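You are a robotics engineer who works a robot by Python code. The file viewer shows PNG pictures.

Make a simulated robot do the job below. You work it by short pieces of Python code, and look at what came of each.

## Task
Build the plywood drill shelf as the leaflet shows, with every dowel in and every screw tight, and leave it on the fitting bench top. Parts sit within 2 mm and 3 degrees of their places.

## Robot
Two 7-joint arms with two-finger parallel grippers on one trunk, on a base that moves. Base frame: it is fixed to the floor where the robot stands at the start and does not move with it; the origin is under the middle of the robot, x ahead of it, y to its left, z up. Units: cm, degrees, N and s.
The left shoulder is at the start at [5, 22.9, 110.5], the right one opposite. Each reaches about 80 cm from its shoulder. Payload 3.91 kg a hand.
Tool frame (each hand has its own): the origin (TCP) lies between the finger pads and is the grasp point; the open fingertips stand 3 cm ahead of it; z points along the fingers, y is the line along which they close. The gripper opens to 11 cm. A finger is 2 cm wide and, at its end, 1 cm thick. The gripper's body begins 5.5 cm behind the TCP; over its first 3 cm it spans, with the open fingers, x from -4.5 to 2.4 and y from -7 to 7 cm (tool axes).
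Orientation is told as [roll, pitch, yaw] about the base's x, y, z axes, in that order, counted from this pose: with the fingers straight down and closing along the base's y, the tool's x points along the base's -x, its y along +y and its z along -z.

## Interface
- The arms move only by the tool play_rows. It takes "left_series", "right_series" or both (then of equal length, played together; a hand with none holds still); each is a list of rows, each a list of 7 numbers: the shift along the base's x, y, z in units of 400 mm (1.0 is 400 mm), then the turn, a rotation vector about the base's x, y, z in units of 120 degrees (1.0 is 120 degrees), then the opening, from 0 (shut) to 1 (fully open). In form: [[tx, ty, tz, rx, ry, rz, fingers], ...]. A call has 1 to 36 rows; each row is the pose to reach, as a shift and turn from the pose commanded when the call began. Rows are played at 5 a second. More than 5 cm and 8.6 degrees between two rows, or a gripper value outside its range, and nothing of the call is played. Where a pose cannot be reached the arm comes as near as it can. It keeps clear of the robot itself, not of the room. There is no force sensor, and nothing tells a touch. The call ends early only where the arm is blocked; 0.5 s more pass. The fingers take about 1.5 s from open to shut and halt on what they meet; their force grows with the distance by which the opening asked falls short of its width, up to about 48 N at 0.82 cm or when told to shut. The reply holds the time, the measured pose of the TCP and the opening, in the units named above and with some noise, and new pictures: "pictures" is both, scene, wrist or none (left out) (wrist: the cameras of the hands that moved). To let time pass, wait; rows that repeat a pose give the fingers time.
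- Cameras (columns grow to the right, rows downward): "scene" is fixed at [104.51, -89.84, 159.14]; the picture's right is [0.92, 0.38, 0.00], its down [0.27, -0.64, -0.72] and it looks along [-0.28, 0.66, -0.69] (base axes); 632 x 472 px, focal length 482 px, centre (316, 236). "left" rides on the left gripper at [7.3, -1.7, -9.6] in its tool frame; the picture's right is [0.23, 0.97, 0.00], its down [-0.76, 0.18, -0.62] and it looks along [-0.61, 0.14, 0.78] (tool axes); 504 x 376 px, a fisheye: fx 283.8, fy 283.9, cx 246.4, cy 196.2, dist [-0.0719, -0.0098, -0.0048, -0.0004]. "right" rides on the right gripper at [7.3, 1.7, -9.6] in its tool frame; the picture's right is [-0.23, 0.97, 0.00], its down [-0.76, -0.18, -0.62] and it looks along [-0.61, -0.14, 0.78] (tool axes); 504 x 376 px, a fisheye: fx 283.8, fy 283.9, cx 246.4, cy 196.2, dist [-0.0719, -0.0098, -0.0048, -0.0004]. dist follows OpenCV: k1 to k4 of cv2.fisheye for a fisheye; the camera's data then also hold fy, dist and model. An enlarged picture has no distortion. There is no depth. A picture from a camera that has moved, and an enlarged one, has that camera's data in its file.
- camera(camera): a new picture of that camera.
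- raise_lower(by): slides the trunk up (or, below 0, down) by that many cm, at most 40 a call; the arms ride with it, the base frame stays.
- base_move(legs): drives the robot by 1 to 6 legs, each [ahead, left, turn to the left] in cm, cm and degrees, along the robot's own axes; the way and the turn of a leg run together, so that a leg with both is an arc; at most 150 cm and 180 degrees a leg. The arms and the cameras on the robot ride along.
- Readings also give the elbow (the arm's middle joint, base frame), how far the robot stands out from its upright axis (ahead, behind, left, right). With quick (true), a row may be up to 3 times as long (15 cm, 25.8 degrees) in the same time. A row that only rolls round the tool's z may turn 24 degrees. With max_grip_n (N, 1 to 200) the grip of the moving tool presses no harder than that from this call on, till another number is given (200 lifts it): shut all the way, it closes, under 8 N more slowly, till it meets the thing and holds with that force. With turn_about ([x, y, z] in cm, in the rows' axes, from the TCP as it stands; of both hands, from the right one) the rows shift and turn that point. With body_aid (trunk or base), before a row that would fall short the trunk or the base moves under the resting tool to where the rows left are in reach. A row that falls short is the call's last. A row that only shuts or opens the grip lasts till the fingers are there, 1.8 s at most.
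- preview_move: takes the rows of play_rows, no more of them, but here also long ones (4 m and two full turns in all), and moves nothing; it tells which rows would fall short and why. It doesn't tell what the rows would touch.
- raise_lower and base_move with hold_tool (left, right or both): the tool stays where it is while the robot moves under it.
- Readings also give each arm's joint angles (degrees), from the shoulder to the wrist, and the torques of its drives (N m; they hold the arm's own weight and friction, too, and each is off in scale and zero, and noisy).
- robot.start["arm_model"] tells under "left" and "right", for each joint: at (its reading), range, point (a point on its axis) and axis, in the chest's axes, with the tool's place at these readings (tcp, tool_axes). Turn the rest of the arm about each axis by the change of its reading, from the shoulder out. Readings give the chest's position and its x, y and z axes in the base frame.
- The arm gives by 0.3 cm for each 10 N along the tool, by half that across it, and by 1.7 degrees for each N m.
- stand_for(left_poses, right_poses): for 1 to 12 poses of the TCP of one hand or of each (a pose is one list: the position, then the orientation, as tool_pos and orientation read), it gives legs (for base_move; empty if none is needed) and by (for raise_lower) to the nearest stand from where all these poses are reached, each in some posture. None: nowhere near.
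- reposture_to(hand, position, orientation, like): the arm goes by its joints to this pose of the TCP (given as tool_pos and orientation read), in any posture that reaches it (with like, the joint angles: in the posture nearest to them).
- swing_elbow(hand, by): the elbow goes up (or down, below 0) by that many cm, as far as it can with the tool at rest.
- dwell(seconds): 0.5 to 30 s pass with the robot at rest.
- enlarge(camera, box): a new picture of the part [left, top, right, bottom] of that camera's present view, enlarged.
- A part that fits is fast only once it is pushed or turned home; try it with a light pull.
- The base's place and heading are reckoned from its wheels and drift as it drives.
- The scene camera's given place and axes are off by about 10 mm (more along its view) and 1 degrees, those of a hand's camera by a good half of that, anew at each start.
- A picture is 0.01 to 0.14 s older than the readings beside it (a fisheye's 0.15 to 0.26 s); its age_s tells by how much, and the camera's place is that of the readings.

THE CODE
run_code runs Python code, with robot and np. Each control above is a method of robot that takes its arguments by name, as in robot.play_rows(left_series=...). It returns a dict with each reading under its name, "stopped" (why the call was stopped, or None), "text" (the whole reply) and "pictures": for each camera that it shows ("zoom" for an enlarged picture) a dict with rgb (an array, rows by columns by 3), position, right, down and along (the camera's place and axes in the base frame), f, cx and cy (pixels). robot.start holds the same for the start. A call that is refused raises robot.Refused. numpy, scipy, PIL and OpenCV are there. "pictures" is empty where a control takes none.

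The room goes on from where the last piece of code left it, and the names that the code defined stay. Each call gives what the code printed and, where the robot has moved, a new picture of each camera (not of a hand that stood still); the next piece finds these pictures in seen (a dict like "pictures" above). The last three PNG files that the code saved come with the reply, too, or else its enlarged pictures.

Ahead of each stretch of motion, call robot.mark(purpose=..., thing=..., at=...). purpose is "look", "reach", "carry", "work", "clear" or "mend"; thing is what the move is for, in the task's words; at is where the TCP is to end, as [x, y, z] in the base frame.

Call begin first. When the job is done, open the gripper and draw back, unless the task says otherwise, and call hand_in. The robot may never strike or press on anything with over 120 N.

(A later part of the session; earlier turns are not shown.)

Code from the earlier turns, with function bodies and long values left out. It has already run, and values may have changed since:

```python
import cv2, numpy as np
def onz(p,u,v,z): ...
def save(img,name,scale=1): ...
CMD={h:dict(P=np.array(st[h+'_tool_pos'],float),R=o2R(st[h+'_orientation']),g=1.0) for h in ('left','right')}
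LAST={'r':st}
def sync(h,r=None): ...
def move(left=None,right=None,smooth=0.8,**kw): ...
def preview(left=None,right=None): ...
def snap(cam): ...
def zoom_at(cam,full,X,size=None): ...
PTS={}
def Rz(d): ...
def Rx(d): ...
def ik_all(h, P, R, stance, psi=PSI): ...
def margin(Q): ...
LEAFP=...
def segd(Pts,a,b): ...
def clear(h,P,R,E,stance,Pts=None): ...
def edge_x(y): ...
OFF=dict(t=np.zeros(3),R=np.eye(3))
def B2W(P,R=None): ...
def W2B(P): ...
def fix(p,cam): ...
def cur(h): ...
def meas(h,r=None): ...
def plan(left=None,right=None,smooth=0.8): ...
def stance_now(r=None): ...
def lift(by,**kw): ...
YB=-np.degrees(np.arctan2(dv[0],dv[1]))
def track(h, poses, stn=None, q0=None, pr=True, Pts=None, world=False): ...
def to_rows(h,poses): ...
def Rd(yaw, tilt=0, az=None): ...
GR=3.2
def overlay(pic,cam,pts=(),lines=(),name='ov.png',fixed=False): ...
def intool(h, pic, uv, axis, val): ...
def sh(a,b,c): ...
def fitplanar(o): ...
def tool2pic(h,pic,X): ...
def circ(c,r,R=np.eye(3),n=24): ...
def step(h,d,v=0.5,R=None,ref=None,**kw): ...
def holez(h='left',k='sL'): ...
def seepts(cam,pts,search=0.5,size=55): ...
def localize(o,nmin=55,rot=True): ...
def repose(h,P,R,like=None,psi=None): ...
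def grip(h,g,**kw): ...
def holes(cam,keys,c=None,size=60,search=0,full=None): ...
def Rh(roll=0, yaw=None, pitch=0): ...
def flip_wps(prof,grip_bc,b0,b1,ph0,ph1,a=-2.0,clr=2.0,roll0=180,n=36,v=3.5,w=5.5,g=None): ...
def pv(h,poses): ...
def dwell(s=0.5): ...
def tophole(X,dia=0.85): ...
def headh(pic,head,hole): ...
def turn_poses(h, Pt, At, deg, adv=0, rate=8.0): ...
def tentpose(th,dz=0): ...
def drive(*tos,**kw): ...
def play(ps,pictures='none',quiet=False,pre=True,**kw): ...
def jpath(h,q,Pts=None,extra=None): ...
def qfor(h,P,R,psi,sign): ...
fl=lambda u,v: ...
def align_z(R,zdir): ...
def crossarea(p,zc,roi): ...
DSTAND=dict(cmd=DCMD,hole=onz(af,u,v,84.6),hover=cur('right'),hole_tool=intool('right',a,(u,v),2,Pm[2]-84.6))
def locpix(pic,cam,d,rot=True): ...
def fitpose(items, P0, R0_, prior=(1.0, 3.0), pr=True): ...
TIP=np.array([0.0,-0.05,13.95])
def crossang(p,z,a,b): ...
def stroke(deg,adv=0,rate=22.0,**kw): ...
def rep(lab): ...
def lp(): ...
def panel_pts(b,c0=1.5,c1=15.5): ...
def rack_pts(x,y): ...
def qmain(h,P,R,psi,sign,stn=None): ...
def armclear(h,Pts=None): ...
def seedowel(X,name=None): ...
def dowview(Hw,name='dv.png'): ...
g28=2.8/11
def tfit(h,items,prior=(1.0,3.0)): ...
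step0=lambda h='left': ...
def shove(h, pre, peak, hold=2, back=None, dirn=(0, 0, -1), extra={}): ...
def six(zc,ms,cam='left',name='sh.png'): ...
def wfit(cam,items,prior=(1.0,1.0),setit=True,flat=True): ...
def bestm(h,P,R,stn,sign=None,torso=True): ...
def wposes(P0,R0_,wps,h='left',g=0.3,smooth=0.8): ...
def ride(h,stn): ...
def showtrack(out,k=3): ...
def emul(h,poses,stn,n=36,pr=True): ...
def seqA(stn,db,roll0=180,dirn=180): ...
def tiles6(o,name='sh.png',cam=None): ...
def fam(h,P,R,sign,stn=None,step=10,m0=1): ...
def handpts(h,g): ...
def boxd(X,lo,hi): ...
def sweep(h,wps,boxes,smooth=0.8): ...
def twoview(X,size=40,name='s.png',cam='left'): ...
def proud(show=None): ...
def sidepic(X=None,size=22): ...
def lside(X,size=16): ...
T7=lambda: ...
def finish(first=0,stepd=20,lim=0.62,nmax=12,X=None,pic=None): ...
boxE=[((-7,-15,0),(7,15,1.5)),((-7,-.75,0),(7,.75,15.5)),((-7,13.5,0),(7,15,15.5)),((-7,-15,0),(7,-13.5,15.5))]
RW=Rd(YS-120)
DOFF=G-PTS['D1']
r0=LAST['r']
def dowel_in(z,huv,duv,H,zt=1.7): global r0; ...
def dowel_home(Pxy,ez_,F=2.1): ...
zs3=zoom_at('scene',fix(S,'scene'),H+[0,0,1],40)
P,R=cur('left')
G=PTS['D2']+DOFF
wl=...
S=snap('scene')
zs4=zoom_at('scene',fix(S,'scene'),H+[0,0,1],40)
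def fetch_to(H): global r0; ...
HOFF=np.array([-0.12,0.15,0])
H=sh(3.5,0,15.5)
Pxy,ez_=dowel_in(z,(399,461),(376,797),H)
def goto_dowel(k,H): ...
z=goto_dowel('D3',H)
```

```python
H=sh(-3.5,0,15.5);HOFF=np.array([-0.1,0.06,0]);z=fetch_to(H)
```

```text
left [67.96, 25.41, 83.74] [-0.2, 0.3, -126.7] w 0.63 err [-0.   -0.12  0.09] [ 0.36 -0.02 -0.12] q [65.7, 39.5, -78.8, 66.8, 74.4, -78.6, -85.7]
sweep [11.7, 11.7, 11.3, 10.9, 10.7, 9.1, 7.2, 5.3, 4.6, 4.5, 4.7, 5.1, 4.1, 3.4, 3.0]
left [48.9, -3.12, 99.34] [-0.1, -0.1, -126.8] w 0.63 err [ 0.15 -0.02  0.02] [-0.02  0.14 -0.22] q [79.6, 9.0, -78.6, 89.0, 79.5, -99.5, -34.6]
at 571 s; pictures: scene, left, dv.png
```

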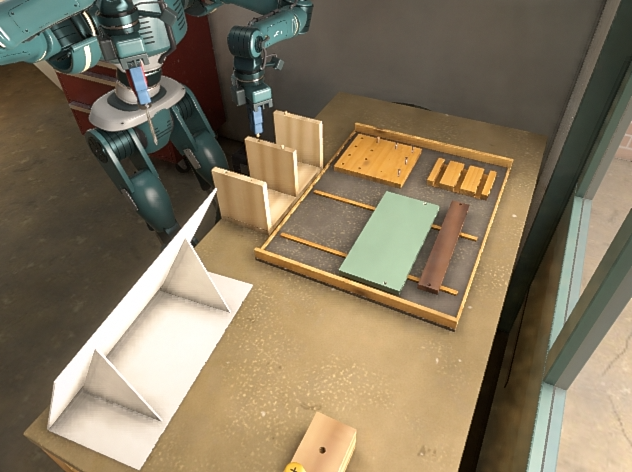

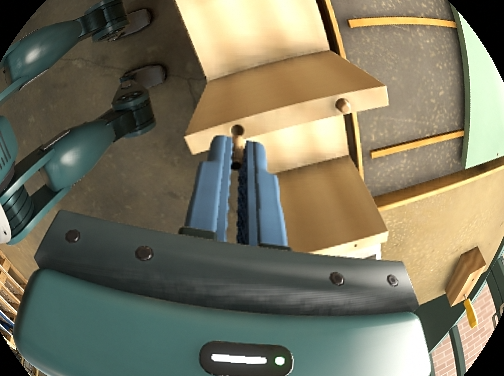

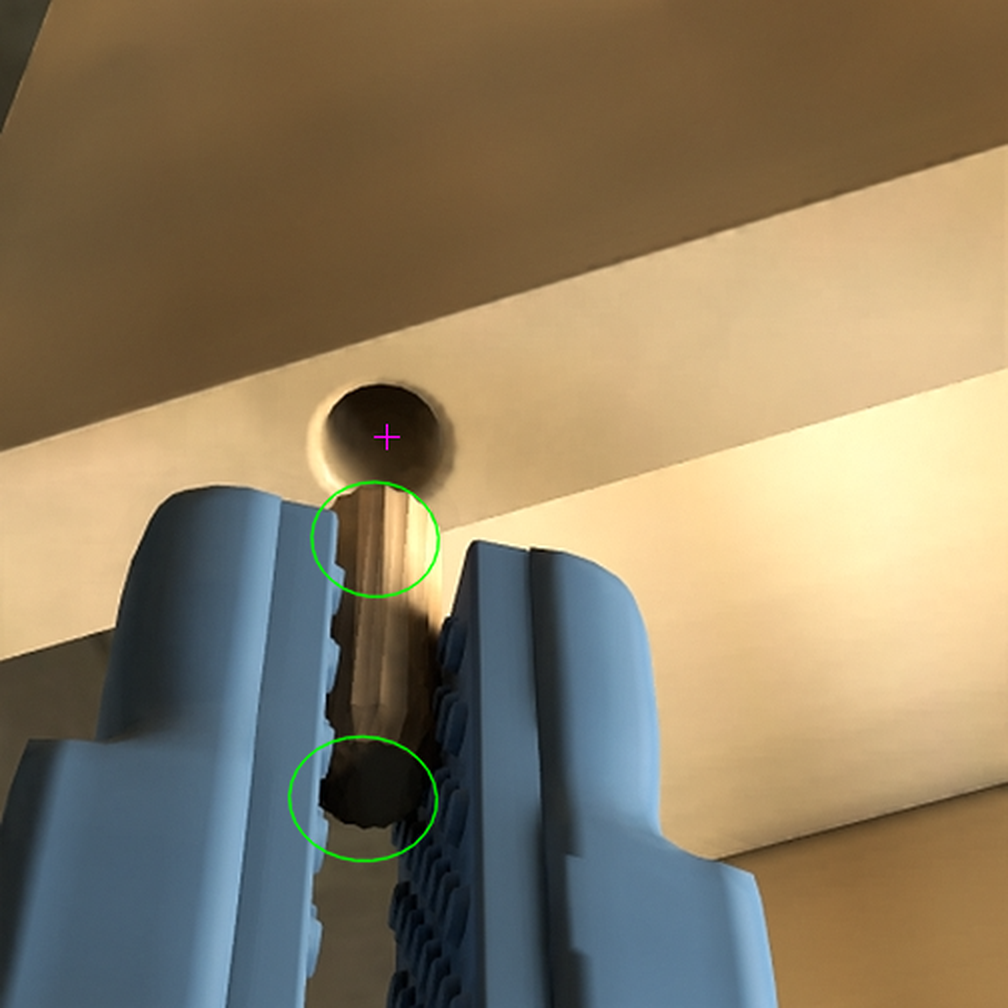

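```python
Pxy,ez_=dowel_in(z,(381,445),(377,785),H,zt=1.77)
dowel_home(Pxy,0.0,F=2.65)
assert meas('left')[0][2]<97.5
z=goto_dowel('D7',H)
```

```text
[0.01 0.02 6.04] [0.06 0.07 1.77] [-0.07 -0.01  0.  ]
cmd [50.03 -1.63 96.  ] meas [50.05 -1.86 96.84] err [ 0.02 -0.23  0.84] rot [-0.28 -0.05 -0.32] F [ -3.9   2.6 -15.5  -0.3  -0.7   0. ]
cmd [50.08 -1.59 94.67] meas [50.41 -1.8  97.26] err [ 0.33 -0.21  2.59] rot [-0.17 -0.61 -0.22] F [-2.3  0.2 -4.6 -0.2 -0.2 -0. ]
sweep [-0.5, 0.3, 2.1, 3.1, 4.2, 2.9, 2.9, 3.1, 5.2, 8.2, 11.1, 12.3, 13.4, 14.0, 14.2, 14.3, 14.3]
left [73.11, 24.81, 86.0] [0.3, 0.1, -127.2] w 2.8 err [ 0.19 -0.2   2.35] [-0.1  -0.3  -0.62] q [70.1, 30.8, -76.2, 48.5, 75.2, -80.8, -96.2]
at 581 s; pictures: scene, left, s.png, dv.png
```

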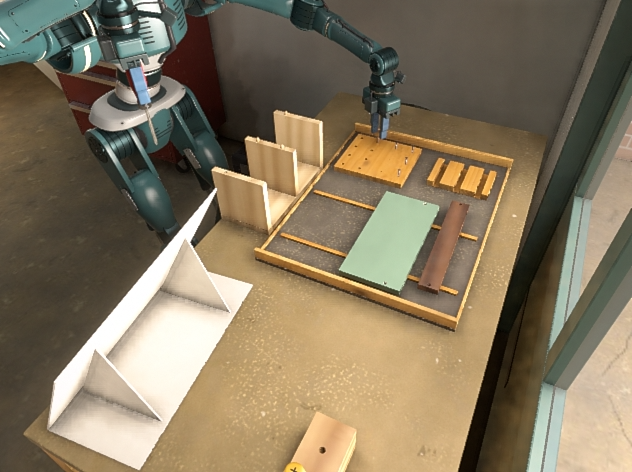

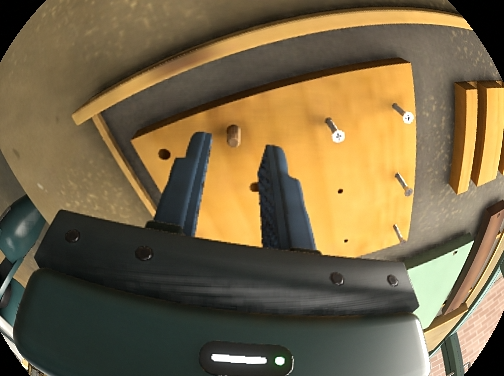

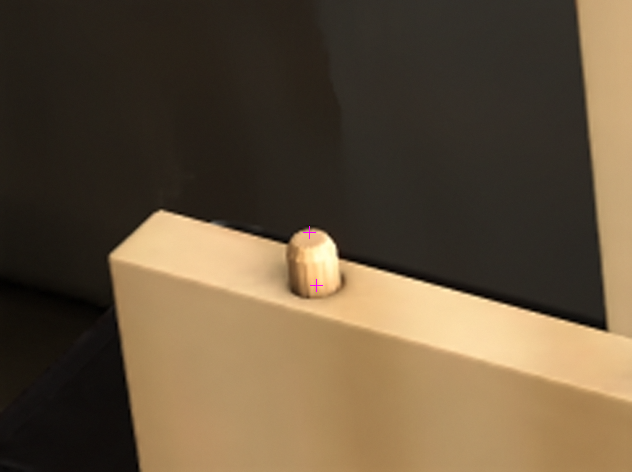

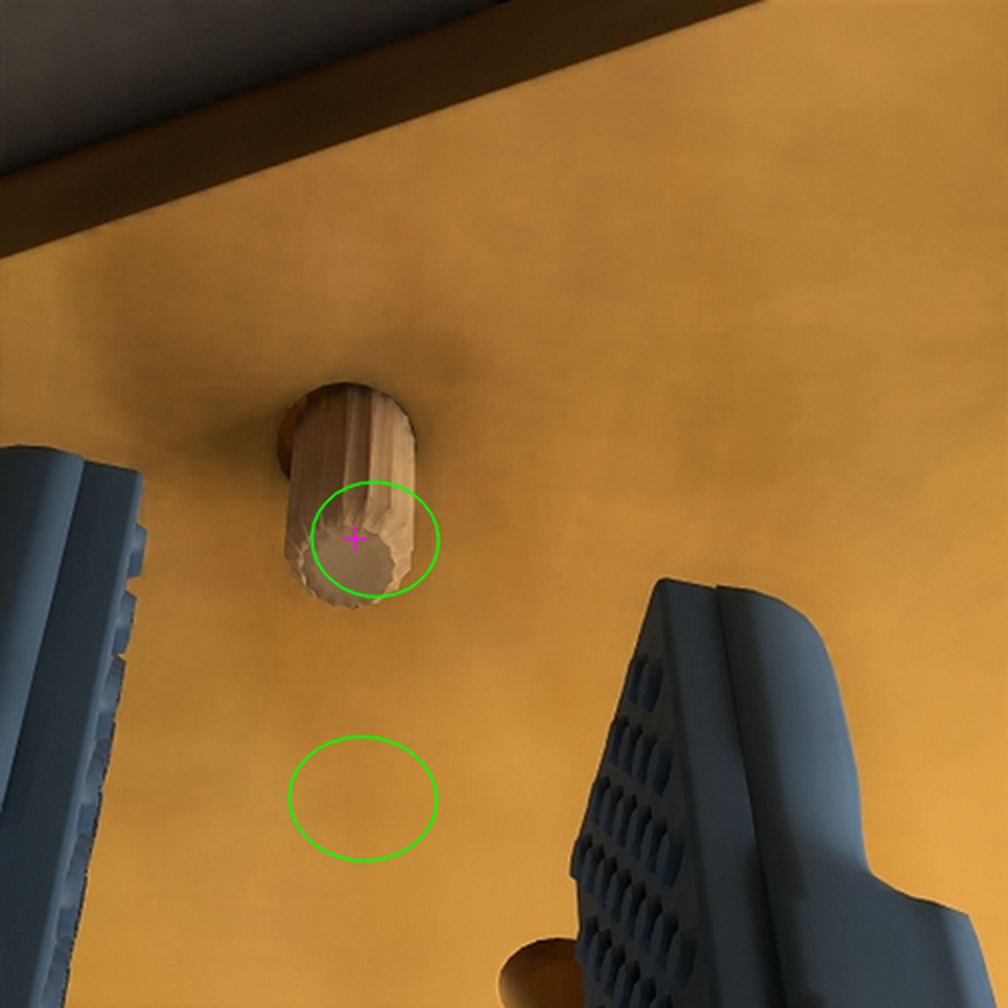

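```python
def dwell(s=0.5):
    r=robot.dwell(seconds=s);LAST['r']=r
    if r.get('stopped'):
        print('DWELL STOPPED',r['stopped'])
        for h in ('left','right'):
            if h in r['stopped']: sync(h,r)
    return r
g_=CMD['left']['g'];sync('left',LAST['r']);CMD['left']['g']=g_
Pm,Rm=meas('left');dt=intool('left',z,(346/2,568/2),2,Pm[2]-81.94);print(dt)
G=Pm+Rm@(dt-np.array([0.03,0.07,1.75]))
move(left=dict(P=G,R=RW,v=1.5))
H=sh(-3.5,-14.25,15.5);HOFF=np.array([0,0,0])
print(robot.preview_move(left_series=to_rows('left',[(W2B(P_),OFF['R'].T@RW,0) for P_ in (G+[0,0,9],np.array([68,19,101.]),H+[0,0,7],H+[0,0,1.3])]))['text'])
z=fetch_to(H)
```

```text
[ 0.09 -0.18  4.08]
left [72.85, 25.09, 83.68] [0.5, 0.0, -126.5] w 2.8 err [-0.11  0.1  -0.01] [-0.3  -0.4   0.08] q [68.1, 29.7, -76.1, 46.1, 74.5, -78.3, -96.9]
every row is in reach
left [72.87, 25.09, 83.68] [0.2, -0.5, -126.5] w 0.61 err [-0.09  0.1  -0.01] [-0.52  0.14  0.08] q [68.2, 29.3, -76.0, 45.1, 74.9, -78.6, -97.6]
sweep [14.3, 14.3, 13.9, 13.3, 12.9, 11.6, 9.4, 6.9, 5.0, 4.7, 4.8, 5.2, 4.5, 4.4, 4.6, 5.1, 4.1, 3.4, 3.0]
left [47.21, -17.33, 99.44] [0.3, -0.5, -126.5] w 0.61 err [-0.   -0.01  0.12] [-0.58  0.06  0.08] q [81.0, -19.2, -77.5, 53.0, 73.9, -96.5, -42.1]
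at 588 s; pictures: scene, left, dv.png
```

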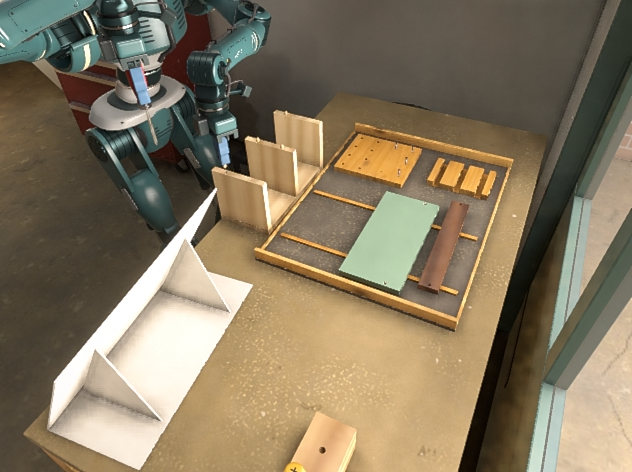

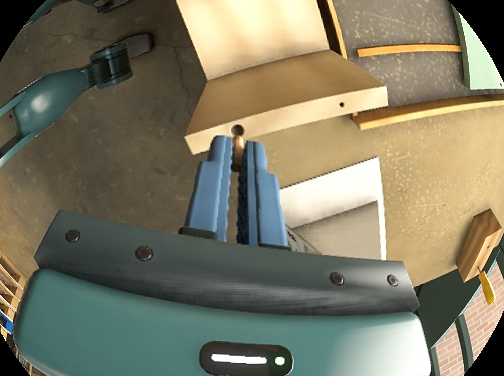

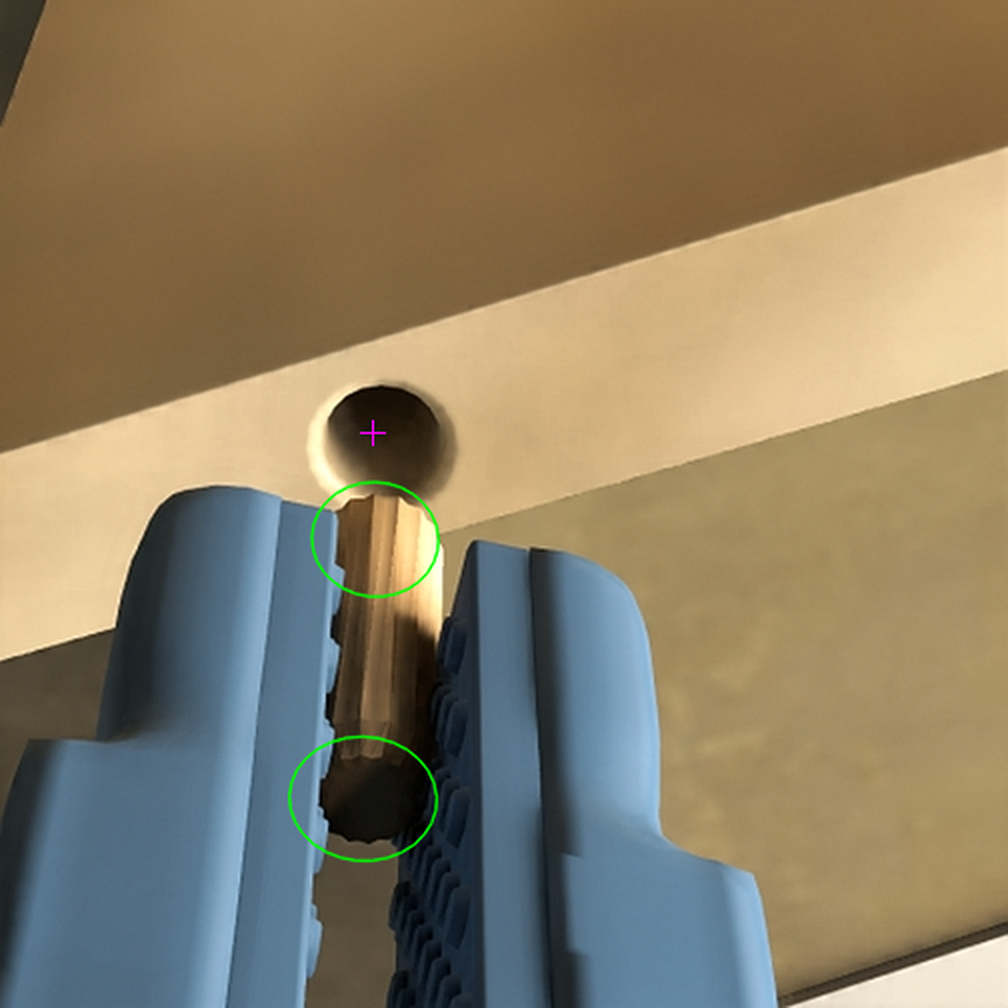

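```python
Pxy,ez_=dowel_in(z,(383,446),(375,799),H,zt=1.72)
P,R=cur('left');zf=lambda zz:np.r_[Pxy[:2],zz];un=max(0,meas('left')[0][2]-P[2]-ez_)
move(left=[dict(P=P+[0,0,un+0.05],v=1.0),dict(g=1.7/11,n=1.5),dict(P=zf(99.0),v=1.6),dict(g=0.0,n=2),dict(P=zf(97.32-2.7),v=0.8)],smooth=0.25,quiet=True);step0()
S=snap('scene');zs=zoom_at('scene',fix(S,'scene'),H+[0,0,1],40);save(overlay(zs,'scene',[H,H+[0,0,1]],name=None),'s.png')
```

```text
[-0.04  0.04  6.14] [0.   0.07 1.72] [-0.05 -0.02  0.  ]
cmd [ 49.12 -15.91  95.85] meas [ 49.35 -15.85  96.54] err [0.23 0.06 0.69] rot [-0.53  0.11  0.08] F [ -0.7  -3.1 -12.9   0.2   0.1  -0. ]
cmd [ 49.14 -15.92  94.62] meas [ 49.12 -15.89  97.2 ] err [-0.02  0.03  2.58] rot [-1.03 -0.99  0.08] F [ -2.6  -3.6 -50.3   0.7  -0.   -0.1]
at 593 s; pictures: scene, right, left, s.png
```

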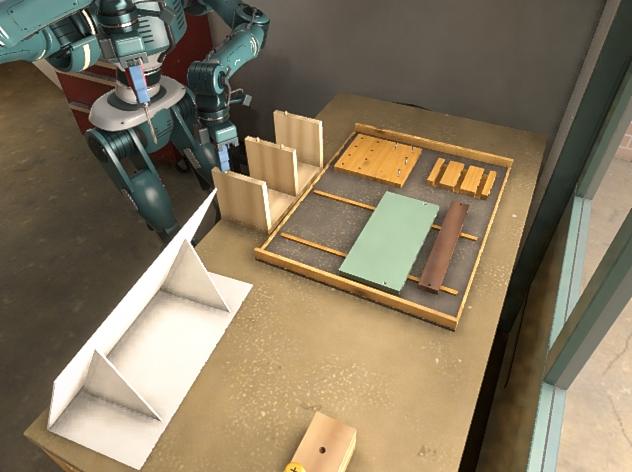

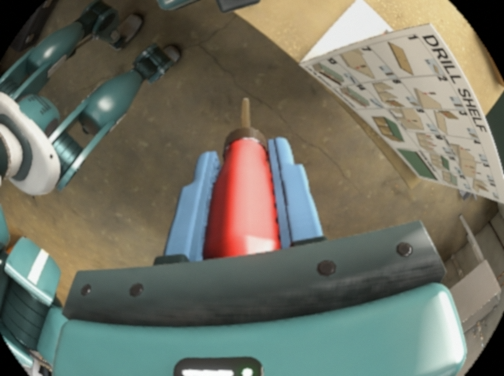

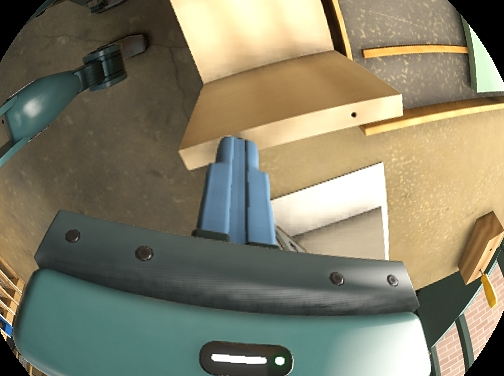

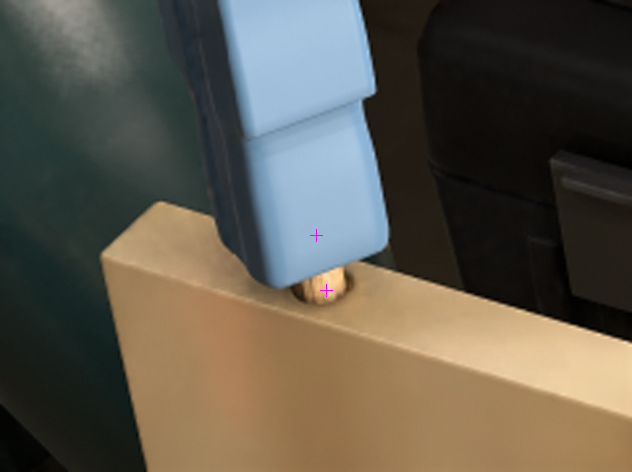

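```python
P,R=cur('left')
robot.mark(purpose='clear',thing='dowel',at=W2B([50,22,106]).tolist())
move(left=[dict(P=np.r_[P[:2],100.],v=2.6),dict(P=np.array([49,-4,103.])),dict(P=np.array([50,22,106.]),R=Rd(YB-180,20),g=0.29)],smooth=0.6)
TC=(PTS['TcFL']+PTS['TcFR']+PTS['TcNL']+PTS['TcNR'])/4;YT=np.degrees(np.arctan2(-(PTS['TcFL']+PTS['TcNL']-PTS['TcFR']-PTS['TcNR'])[0],(PTS['TcFL']+PTS['TcNL']-PTS['TcFR']-PTS['TcNR'])[1]));print(TC,YT,GR)
def tends(C,yaw,tilt,sq=0,dz=0.07,gl=0.0,gr=3.2):
    # C: centre of the board's underside. Finger's lowest corner dz above it.
    R=Rd(yaw-180,tilt,yaw);e=Rz(yaw)[:,1];t=np.radians(tilt)
    c=np.array(C,float)+[0,0,dz+np.sin(t)*1.0]+Rz(yaw)[:,0]*0.35*np.sin(t)/0.57-3*R[:,2]
    return (c+e*(16+gl/2-sq),R),(c-e*(16+gr/2-sq),R)
OBST=np.r_[LEAFP,panel_pts(14.25,1.5,16.5),panel_pts(0,1.5,16.5),panel_pts(-14.25,1.5,16.5)]
C0=np.r_[TC[:2],79.38]
for tilt in (32,38):
 for yb in (0,6,12):
  for hd in (-4,4,10):
   for cz in (116,121):
    stn=(edge_x(yb)-30.2,yb,hd,cz);(PL,RL_),(PR,RR_)=tends(C0,YT,tilt);s=[]
    for h,P,R,sg,pss in (('left',PL,RL_,-1,(-110,-90,-60)),('right',PR,RR_,1,(110,90,60))):
        Q,E,ps=ik_all(h,P,R,stn,np.array(pss,float));k=(Q[:,5]*sg>0)&(Q[:,1]<=90) if len(Q) else []
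        s.append([(int(p),round(float(margin(q))),round(float(clear(h,P,R,e,stn,OBST)),1)) for q,e,p in zip(Q[k],E[k],ps[k])] if len(Q) else None)
    if s[0] and s[1]: print(tilt,np.round(stn,1).tolist(),s)
```

```text
left [49.86, 20.53, 105.98] [0.4, 19.8, 174.1] w 3.25 err [ 0.22  0.03 -0.02] [-0.35  0.24  0.06] q [91.5, 57.8, -80.3, 133.3, 78.4, -94.7, -97.8]
[88.39 -9.62 80.88] -3.6696177485276857 3.2
32 [16.2, 0.0, -4.0, 116.0] [[(-110, 26, 3.5), (-90, 27, 4.5), (-60, 24, 5.8)], [(110, 36, -1.8), (90, 36, -2.0), (60, 26, -1.1)]]
38 [16.2, 0.0, -4.0, 116.0] [[(-110, 31, 2.2), (-90, 31, 3.5), (-60, 24, 5.0)], [(110, 29, -2.9), (90, 42, -3.2), (60, 25, -2.2)]]
38 [16.2, 0.0, -4.0, 121.0] [[(-110, 23, 3.2), (-90, 23, 3.9), (-60, 22, 4.9), (-60, -156, 4.9)], [(110, 31, -1.0), (90, 32, -1.2), (60, 26, -0.6)]]
38 [16.6, 6.0, -4.0, 116.0] [[(-110, 19, 2.6), (-90, 20, 3.4), (-60, 17, 4.4), (-110, -153, 2.6), (-90, -154, 3.4), (-60, -151, 4.4)], [(110, 35, -0.6), (90, 43, -1.0), (60, 26, -0.4)]]
at 597 s; pictures: scene, right, left
```

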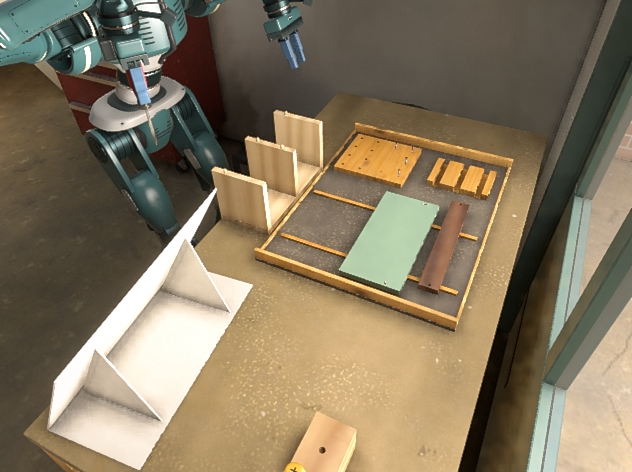

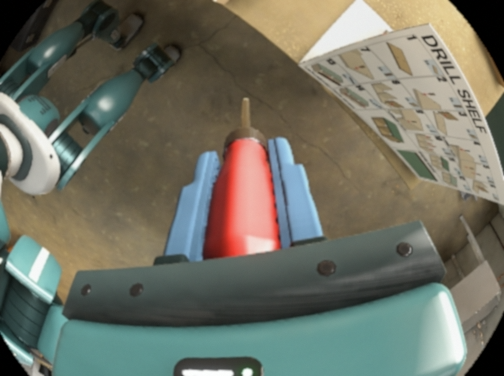

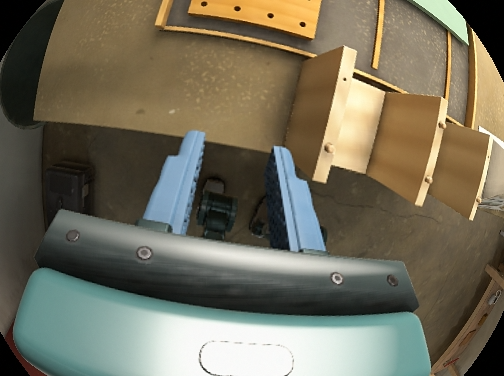

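```python
stD=(12.2,-54,76,123)
def drive_clear(to,hands=('left','right'),extra={'right':TIP},n=10):
    s0=stance_now();r=LAST['r'];out={}
    for h in hands:
        P,R=cur(h);E=B2W(r[h+'_elbow']);c0=np.array([s0[0],s0[1],s0[3]]);row=[]
        for s in np.linspace(0,1,n+1):
            st_=[a+(b-a)*s for a,b in zip(s0,to)];st_[3]=to[3];Q=Rz(st_[2]-s0[2]);c=np.array([st_[0],st_[1],st_[3]])
            P1=c+Q@(P-c0);v=clear(h,P1,Q@R,c+Q@(E-c0),st_,OBST)
            if h in extra: v=min(v,segd(OBST,P1,P1+Q@R@extra[h])-0.5)
            row.append(round(float(v),1))
        print(h,row,'end',P1.round(1))
drive_clear(stD)
P0,R0_=ride('right',stD);Ph,Rh_=DSTAND['hover'];Pc,Rc_=DSTAND['cmd']
wr=[dict(P=np.array([70,-30,122.]),R=Rd(-65)),dict(P=np.array([86,-52,114.]),R=Rd(-90)),dict(P=Ph+[0,0,4],R=Rd(-95)),dict(P=Pc)]
ps=wposes(P0,R0_,wr,h='right');out=track('right',ps,stn=stD,world=True,Pts=OBST);showtrack(out,2);emul('right',ps,stD);
```

```text
left [15.2, 15.1, 14.9, 15.3, 16.7, 19.4, 23.7, 29.3, 34.0, 39.1, 43.2] end [  1.6 -11.7 110. ]
right [17.1, 15.2, 11.7, 9.3, 8.4, 8.6, 9.3, 10.1, 11.1, 12.5, 14.5] end [ 48.2 -23.6 122. ]
right n 21 min margin -6.6 min clear 8.2 max jump 13 end q [121.0, 106.0, -131.0, 40.0, -87.0, 76.0, -72.0] E [ 63.6 -67.3 118.2] psi 82.0
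[50.0, -24.0, 122.0] [121.0, 64.0, -93.0, 110.0, -68.0, 108.0, -10.0] [65.0, -48.0, 131.0] 94.0 18.2 3
[58.0, -26.0, 122.0] [127.0, 73.0, -100.0, 105.0, -72.0, 111.0, -17.0] [66.0, -53.0, 129.0] 98.0 15.5 4
[65.0, -29.0, 122.0] [134.0, 78.0, -107.0, 97.0, -78.0, 114.0, -24.0] [66.0, -56.0, 128.0] 102.0 15.7 5
[72.0, -32.0, 121.0] [135.0, 85.0, -107.0, 91.0, -85.0, 118.0, -30.0] [66.0, -58.0, 126.0] 108.0 14.8 4
[76.0, -39.0, 119.0] [137.0, 94.0, -106.0, 89.0, -94.0, 121.0, -35.0] [66.0, -62.0, 122.0] 116.0 12.0 6
[81.0, -45.0, 117.0] [122.0, 101.0, -90.0, 84.0, -100.0, 120.0, -42.0] [65.0, -65.0, 121.0] 118.0 10.8 8
[85.0, -51.0, 114.0] [107.0, 106.0, -80.0, 75.0, -102.0, 114.0, -49.0] [64.0, -68.0, 121.0] 114.0 11.2 6
[89.0, -57.0, 110.0] [104.0, 108.0, -83.0, 65.0, -103.0, 107.0, -58.0] [63.0, -69.0, 121.0] 110.0 11.0 6
[92.0, -62.0, 106.0] [104.0, 108.0, -90.0, 50.0, -102.0, 98.0, -67.0] [63.0, -69.0, 121.0] 104.0 10.9 7
[93.0, -63.0, 98.0] [110.0, 108.0, -110.0, 46.0, -94.0, 86.0, -70.0] [63.0, -69.0, 120.0] 92.0 9.6 11
[93.0, -63.0, 92.0] [121.0, 106.0, -131.0, 40.0, -87.0, 76.0, -72.0] [64.0, -67.0, 118.0] 82.0 8.2 8
[93.0, -63.0, 92.0] [121.0, 106.0, -131.0, 40.0, -87.0, 76.0, -72.0] [64.0, -67.0, 118.0] 82.0 8.2 8
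(12.2, -54, 76, 123) right hand would fall short: row 8, 9, 10, 11, 12, 13, 14, 15, 16, 17, 18, 19, 20, 21 (row 8: joint 1, 6 at its end (1 is at the shoulder); short by 2.4 cm and 2.0 degrees; another posture of the arm reaches the last pose; with body_aid the robot looks for a place from which the rows are in reach)
at 597 s; pictures: scene
```

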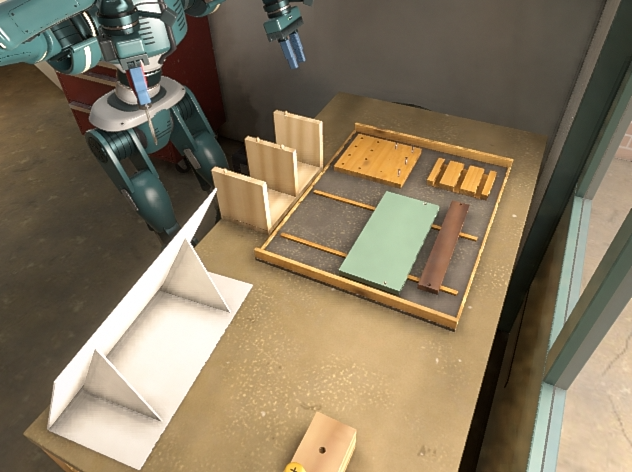

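```python
full=snap('right');ff=fix(full,'right')
im=overlay(full,'right',[],[[[x,y,0] for x in (-40,0,40)] for y in (-60,-80,-100,-120)]+[[[x,-40,0],[x,-120,0]] for x in (-40,0,40)],name=None);save(im,'R.png',2)
for yb in (-58,-63,-68):
  for hd in (54,62,70):
    for cz in (119,123):
        stn=(edge_x(yb)-30.6,yb,hd,cz);P0,R0_=ride('right',stn)
        wr=[dict(P=np.array([78,-32,118.]),R=Rd(-70)),dict(P=np.array([89,-50,110.]),R=Rd(-90)),dict(P=Ph+[0,0,2],R=Rd(-95)),dict(P=Pc)]
        ps=wposes(P0,R0_,wr,h='right')
        if bestm('right',Pc,Rd(-95),stn,torso=False)[0]<12: continue
        out=track('right',ps,stn=stn,world=True,Pts=OBST,pr=False);oo=[o for o in out if o]
        print(np.round(stn,1).tolist(),len(oo)==len(out),'m',round(min(margin(o[0]) for o in oo)),'J2max',round(max(o[0][1] for o in oo)),'clr',round(min(o[3] for o in oo),1),oo[-1][0].round().tolist(),emul('right',ps,stn,pr=False)[:60])
```

```text
[12.3, -58.0, 54.0, 119.0] True m 6 J2max 68 clr 6.5 [81.0, 66.0, -95.0, 35.0, -81.0, 79.0, -63.0] every row is in reach
[12.3, -58.0, 54.0, 123.0] True m 7 J2max 68 clr 8.7 [75.0, 62.0, -95.0, 29.0, -77.0, 75.0, -66.0] every row is in reach
[12.3, -58.0, 62.0, 119.0] True m 6 J2max 83 clr 8.0 [90.0, 80.0, -111.0, 43.0, -74.0, 76.0, -62.0] every row is in reach
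[12.3, -58.0, 62.0, 123.0] True m 7 J2max 82 clr 10.8 [81.0, 77.0, -111.0, 39.0, -67.0, 70.0, -65.0] every row is in reach
[12.3, -58.0, 70.0, 119.0] True m 1 J2max 101 clr 4.3 [142.0, 98.0, -146.0, 47.0, -91.0, 82.0, -62.0] every row is in reach
[12.3, -58.0, 70.0, 123.0] True m -6 J2max 111 clr 2.9 [175.0, 111.0, -153.0, 43.0, -120.0, 89.0, -67.0] every row is in reach
  unreachable [ 79.41 -34.41 116.94]
  unreachable [ 81.36 -37.5  115.56]
[12.0, -63.0, 54.0, 119.0] False m 6 J2max 60 clr 6.1 [82.0, 57.0, -96.0, 26.0, -80.0, 80.0, -62.0] right hand would fall short: row 8 (row 8: the arm is stretc
[12.0, -63.0, 54.0, 123.0] True m 7 J2max 60 clr 7.8 [76.0, 52.0, -96.0, 17.0, -76.0, 77.0, -67.0] every row is in reach
[12.0, -63.0, 62.0, 119.0] True m 6 J2max 75 clr 7.9 [90.0, 73.0, -113.0, 39.0, -72.0, 76.0, -59.0] every row is in reach
[12.0, -63.0, 62.0, 123.0] True m 7 J2max 76 clr 9.7 [76.0, 71.0, -101.0, 34.0, -72.0, 73.0, -62.0] every row is in reach
[12.0, -63.0, 70.0, 119.0] True m 5 J2max 90 clr 8.1 [96.0, 87.0, -118.0, 45.0, -74.0, 75.0, -59.0] every row is in reach
[12.0, -63.0, 70.0, 123.0] True m 6 J2max 89 clr 11.7 [91.0, 83.0, -126.0, 41.0, -62.0, 68.0, -63.0] every row is in reach
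  unreachable [ 77.9  -33.38 117.58]
  unreachable [ 80.07 -35.38 116.5 ]
  unreachable [ 81.95 -38.46 115.13]
[11.7, -68.0, 62.0, 119.0] False m 6 J2max 67 clr 6.4 [80.0, 65.0, -95.0, 31.0, -80.0, 80.0, -58.0] right hand would fall short: row 8, 9, 10 (row 8: the arm is
  unreachable [ 77.8  -33.33 117.74]
  unreachable [ 79.99 -35.26 116.55]
[11.7, -68.0, 62.0, 123.0] False m 7 J2max 67 clr 8.5 [75.0, 61.0, -96.0, 24.0, -75.0, 75.0, -62.0] right hand would fall short: row 9 (row 9: the arm is stretc
[11.7, -68.0, 70.0, 119.0] True m 6 J2max 82 clr 8.0 [91.0, 80.0, -114.0, 40.0, -72.0, 75.0, -57.0] every row is in reach
[11.7, -68.0, 70.0, 123.0] True m 7 J2max 82 clr 10.5 [77.0, 77.0, -108.0, 35.0, -66.0, 71.0, -60.0] every row is in reach
at 597 s; pictures: scene, R.png
```

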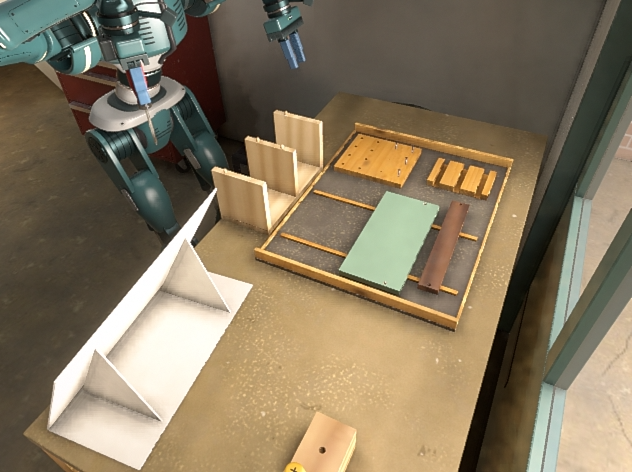

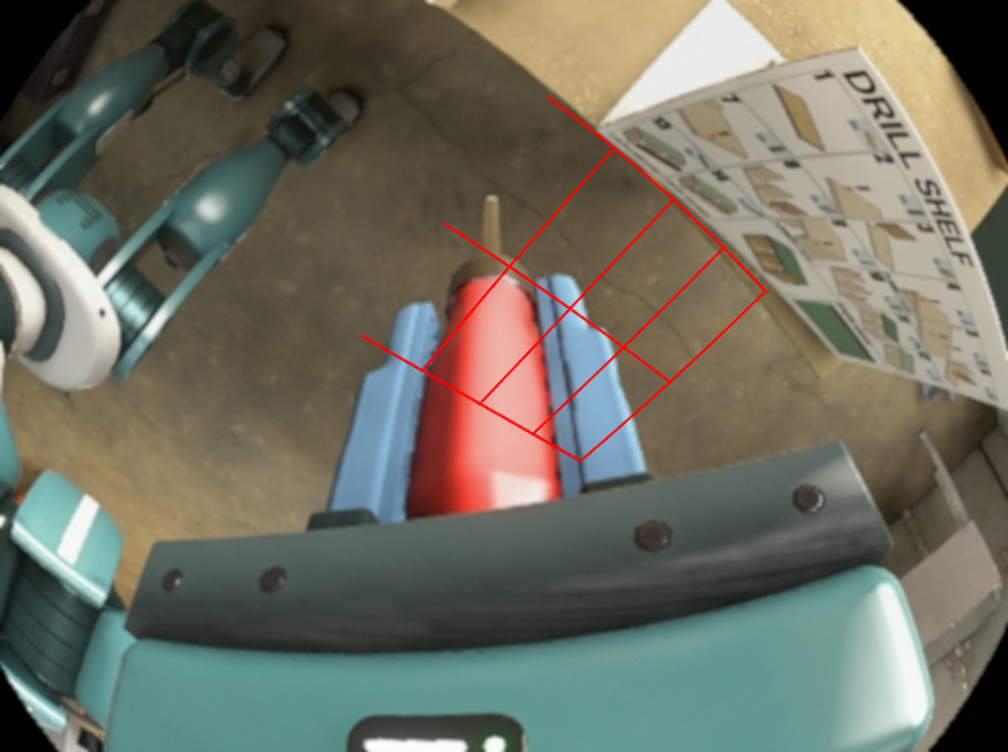

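```python
stD=(12.0,-58,60,124);drive_clear(stD)
robot.mark(purpose='carry',thing='screwdriver (to its stand)',at=W2B(Pc).tolist())
lift(124-stance_now()[3]);drive(stD[:3]);dwell()
fR=snap('right');fL=snap('left');save(np.concatenate([overlay(fR,'right',[PTS['TcNR'],PTS['T_sR'],sh(3.5,-14.25,15.5),sh(-3.5,-14.25,16.5),DSTAND['hole']],name=None),overlay(fL,'left',[PTS['TcNR'],sh(3.5,-14.25,15.5)],name=None)],1),'R.png')
```

```text
left [16.0, 15.2, 14.4, 14.1, 14.7, 16.7, 20.0, 22.2, 25.7, 30.2, 33.8] end [ 13.5 -14.4 111. ]
right [17.9, 15.8, 11.9, 8.7, 6.4, 5.1, 4.6, 4.3, 4.5, 4.9, 6.0] end [ 54.9 -38.7 123. ]
None base [7.86, 10.12, -14.1] chest [7.44, 9.96, 123.9] t 598.3 out [45.7, 29.5, 54.2, 55.3]
left [49.81, 20.52, 110.92] [0.4, 19.7, 174.3] w 3.25 err [0. 0. 0.] [0. 0. 0.] q [91.9, 57.8, -80.9, 133.3, 78.4, -94.4, -97.7]
right [37.8, -26.16, 122.99] [0.0, -0.1, -132.4] w 2.67 err [0. 0. 0.] [0. 0. 0.] q [119.1, 61.1, -90.7, 110.4, -67.5, 108.0, -8.8]
legs [[-26.5, -67.6, 71.7]]
None base [7.4, -57.96, 58.2] chest [7.38, -57.78, 123.94] t 604.7 out [45.7, 29.5, 54.2, 55.4]
left [10.19, -14.24, 110.97] [0.4, 19.7, -113.4] w 3.25 err [0. 0. 0.] [0. 0. 0.] q [91.9, 57.8, -80.8, 133.3, 78.5, -94.4, -97.7]
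right [51.06, -39.84, 123.09] [0.1, -0.1, -60.0] w 2.67 err [0. 0. 0.] [0. 0. 0.] q [119.1, 61.1, -90.7, 110.4, -67.5, 108.0, -8.8]
now [ 11.1 -58.   58.8 123.9]
at 605 s; pictures: scene, right, left, R.png
```

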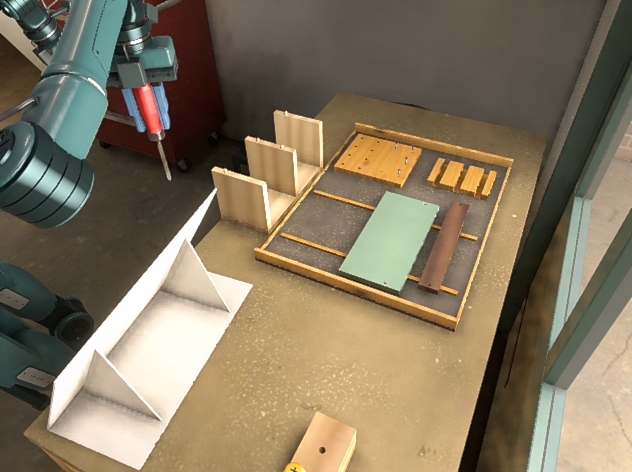

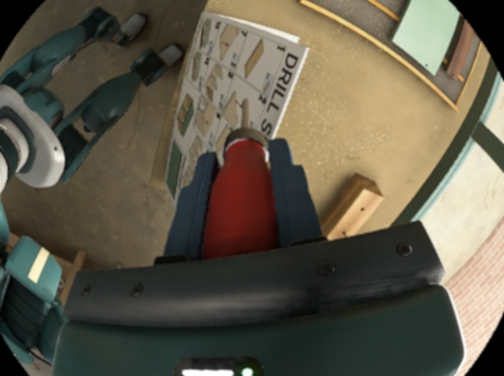

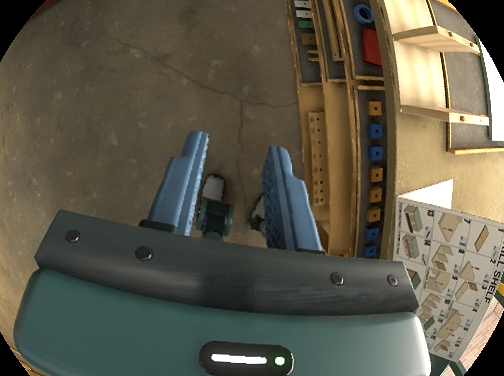

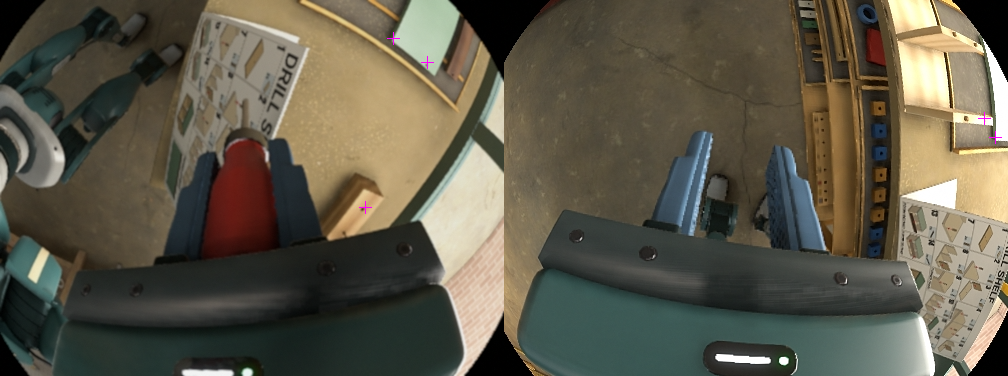

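```python
ff=fix(fR,'right');zq=[zoom_at('right',ff,X,50) for X in (PTS['TcNR']/2+PTS['TcFR']/2,DSTAND['hole'])]
zq[0]=zoom_at('right',ff,PTS['TcNR']/2+PTS['TcFR']/2,70)
save(np.concatenate([overlay(zq[0],'right',[PTS['TcNR'],PTS['TcFR'],PTS['T_sR']],name=None),overlay(zq[1],'right',[DSTAND['hole']],name=None)],1),'R.png')
```

```text
at 605 s; pictures: R.png
```

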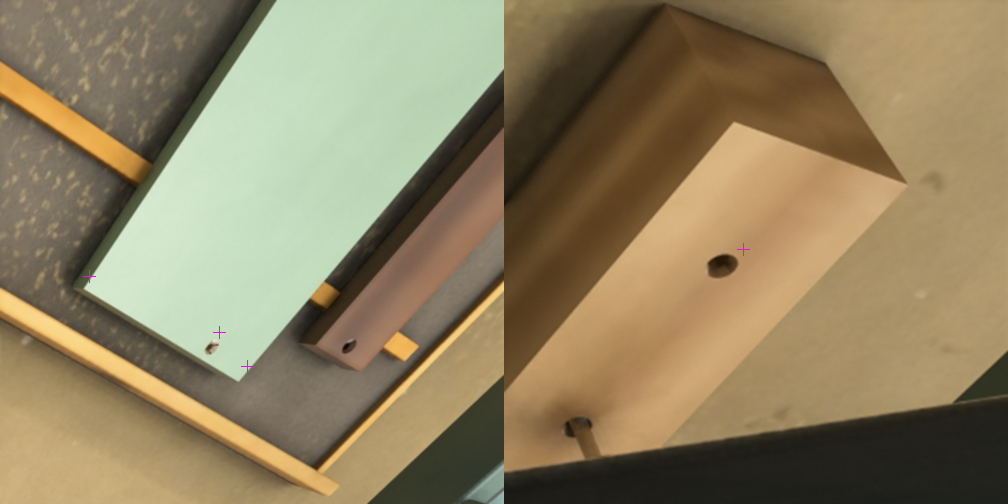

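```python
q0,q1=fix(zq[0],'right'),fix(zq[1],'right')
oo=[dict(n=72,W=W,X=onz(q,*uv,W[2])) for q,uv,W in ((q0,(83,289),PTS['TcNR']),(q0,(239,381),PTS['TcFR']),(q0,(211,347),PTS['T_sR']),(q1,(218,266),DSTAND['hole']))]
for a in oo: print(a['X']-a['W'])
localize(oo);print(np.round(stance_now(),1))
RDv=Rd(-95);Ph2=DSTAND['hole']+[0,0,2.0]-RDv@TIP
wr=[dict(P=np.array([72,-38,123.]),R=Rd(-70)),dict(P=np.array([87,-51,112.]),R=Rd(-90)),dict(P=Ph2+[-0.5,0.5,3],R=RDv),dict(P=Ph2,v=1.5)]
out=track('right',plan(right=wr+[dict(P=Pc)])['right'],Pts=OBST);preview(right=wr+[dict(P=Pc)])
move(right=wr);dwell();armclear('right')
fR=snap('right');zr=zoom_at('right',fix(fR,'right'),DSTAND['hole'],50);S=snap('scene');zs=zoom_at('scene',fix(S,'scene'),DSTAND['hole']+[0,0,1.5],70)
save(np.concatenate([overlay(zr,'right',[DSTAND['hole']],name=None)[:472],zs['rgb']],1),'R.png')
```

```text
[ 0.14 -0.68  0.  ]
[ 0.23 -0.88  0.  ]
[ 0.15 -0.82  0.  ]
[-0.24 -0.89  0.  ]
stand [ 2.47 -0.04  1.2 ] dth 0.63 res 0.061
[ 11.3 -58.   59.4 123.9]
right n 19 min margin 6.3 min clear 9.9 max jump 10 end q [76.0, 67.0, -111.0, 25.0, -61.0, 71.0, -71.0] E [ 64.2 -68.  120. ] psi 58.0
every row is in reach
right [88.07, -64.33, 100.59] [-0.2, 0.1, -96.3] w 2.67 err [-0.23  0.1   0.04] [ 0.12  0.19 -0.1 ] q [87.7, 76.1, -99.2, 39.1, -81.2, 82.5, -62.9]
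elbow [ 64.  -72.3 123. ] clear 12.7
at 610 s; pictures: scene, right, R.png
```

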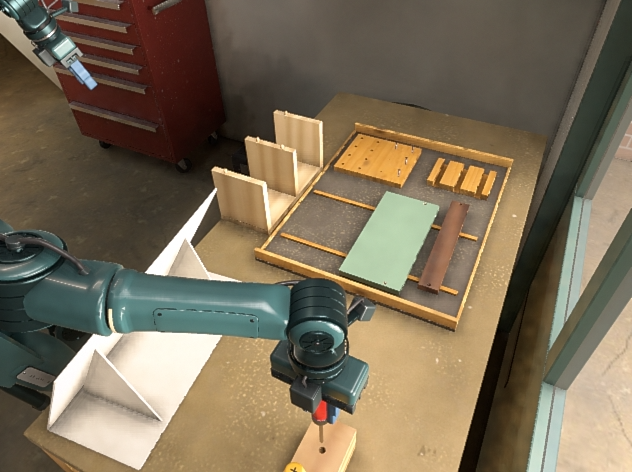

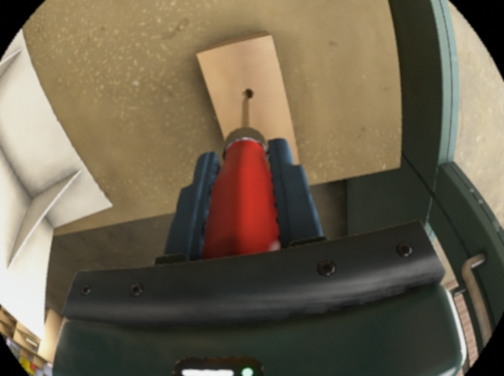

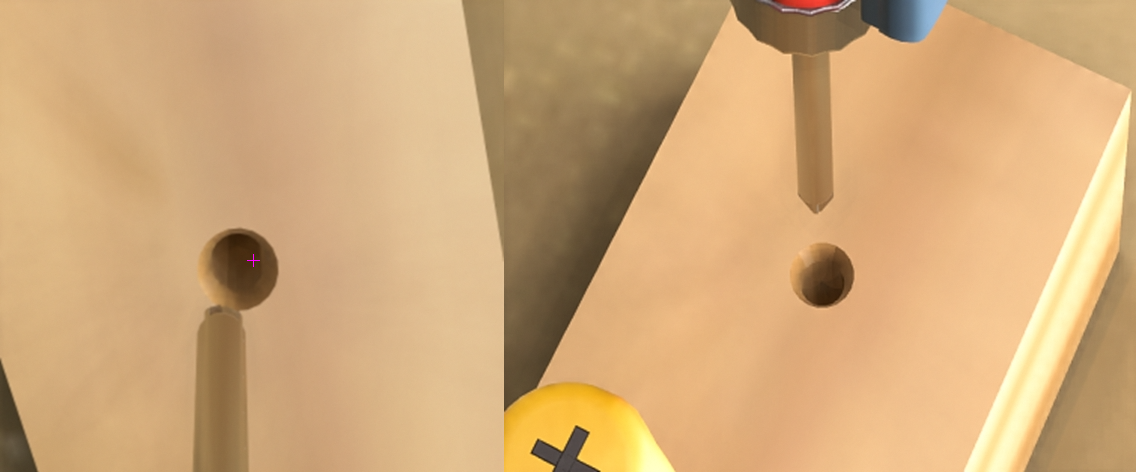

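```python
Pm,Rm=meas('right');ht=intool('right',zr,(238,268),2,Pm[2]-84.6);d=Rm@(ht-TIP)*[1,1,0];print(ht,d)
sf=fix(zs,'scene');print('scene',onz(sf,318,275,84.6)-onz(sf,313,213,Pm[2]-13.95))
P,R=cur('right');r0=LAST['r'];P=P+d
move(right=[dict(P=P+[0,0,-1.3],v=1.0),dict(P=P+[0,0,-3],v=1.0),dict(P=np.r_[P[:2],93.0],v=1.6),dict(P=np.r_[P[:2],92.15],v=0.6)],smooth=0.4,quiet=True);step0('right')
DPUT=cur('right');DPUTm=meas('right')
```

```text
[-0.23  0.19 15.99] [ 0.22 -0.25 -0.  ]
scene [ 0.13 -0.19 -2.04]
cmd [ 92.54 -63.23  92.15] meas [ 92.25 -63.21  92.15] err [-0.28  0.02  0.  ] rot [ 0.22  0.18 -0.1 ] F [-8.2 -6.8  4.2  1.1 -1.6 -0. ]
at 612 s; pictures: scene, right
```

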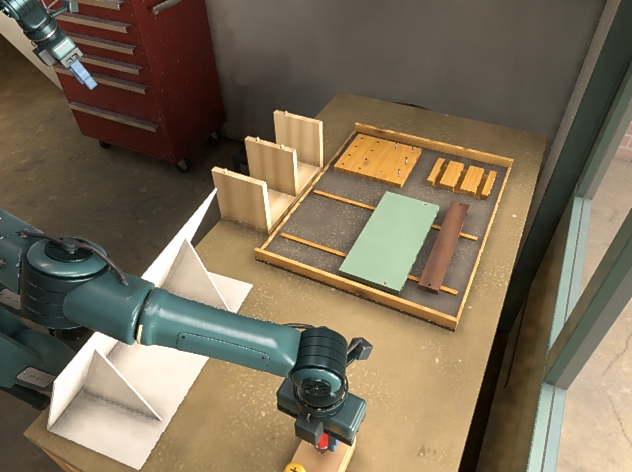

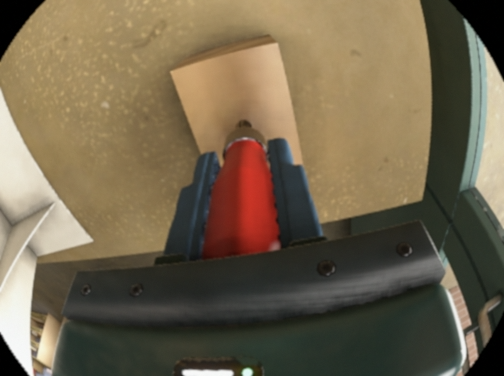

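```python
P,R=cur('right')
robot.mark(purpose='clear',thing='screwdriver',at=W2B(P+[0,0,11]).tolist())
move(right=[dict(P=P+[0,0,-0.2],v=0.4),dict(g=5.5/11,n=2.5),dict(P=P+[-0.1,0,10.5],v=2.8)],smooth=0.3);dwell()
fR=snap('right');zr=zoom_at('right',fix(fR,'right'),[92.3,-63,96],110);save(zr['rgb'],'R.png')
sf=fix(snap('scene'),'scene')
for uv in ((215,133),(240,146),(186,172),(78,138),(215,140)): print(uv,onz(sf,*uv,0))
print('bench corner',onz(sf,335,93,77.82),onz(sf,547,137,77.82))
```

```text
right [88.05, -64.64, 102.71] [-0.1, 0.2, -96.3] w 5.46 err [-0.36  0.05  0.06] [ 0.21  0.08 -0.1 ] q [94.6, 76.6, -104.2, 39.3, -81.6, 84.7, -63.1]
(215, 133) [-54.4  119.98   0.  ]
(240, 146) [-33.01 113.     0.  ]
(186, 172) [-48.83  79.84   0.  ]
(78, 138) [-131.     85.43    0.  ]
(215, 140) [-50.35 113.29   0.  ]
bench corner [49.08 55.21 77.82] [119.36  51.76  77.82]
at 615 s; pictures: scene, right, R.png
```

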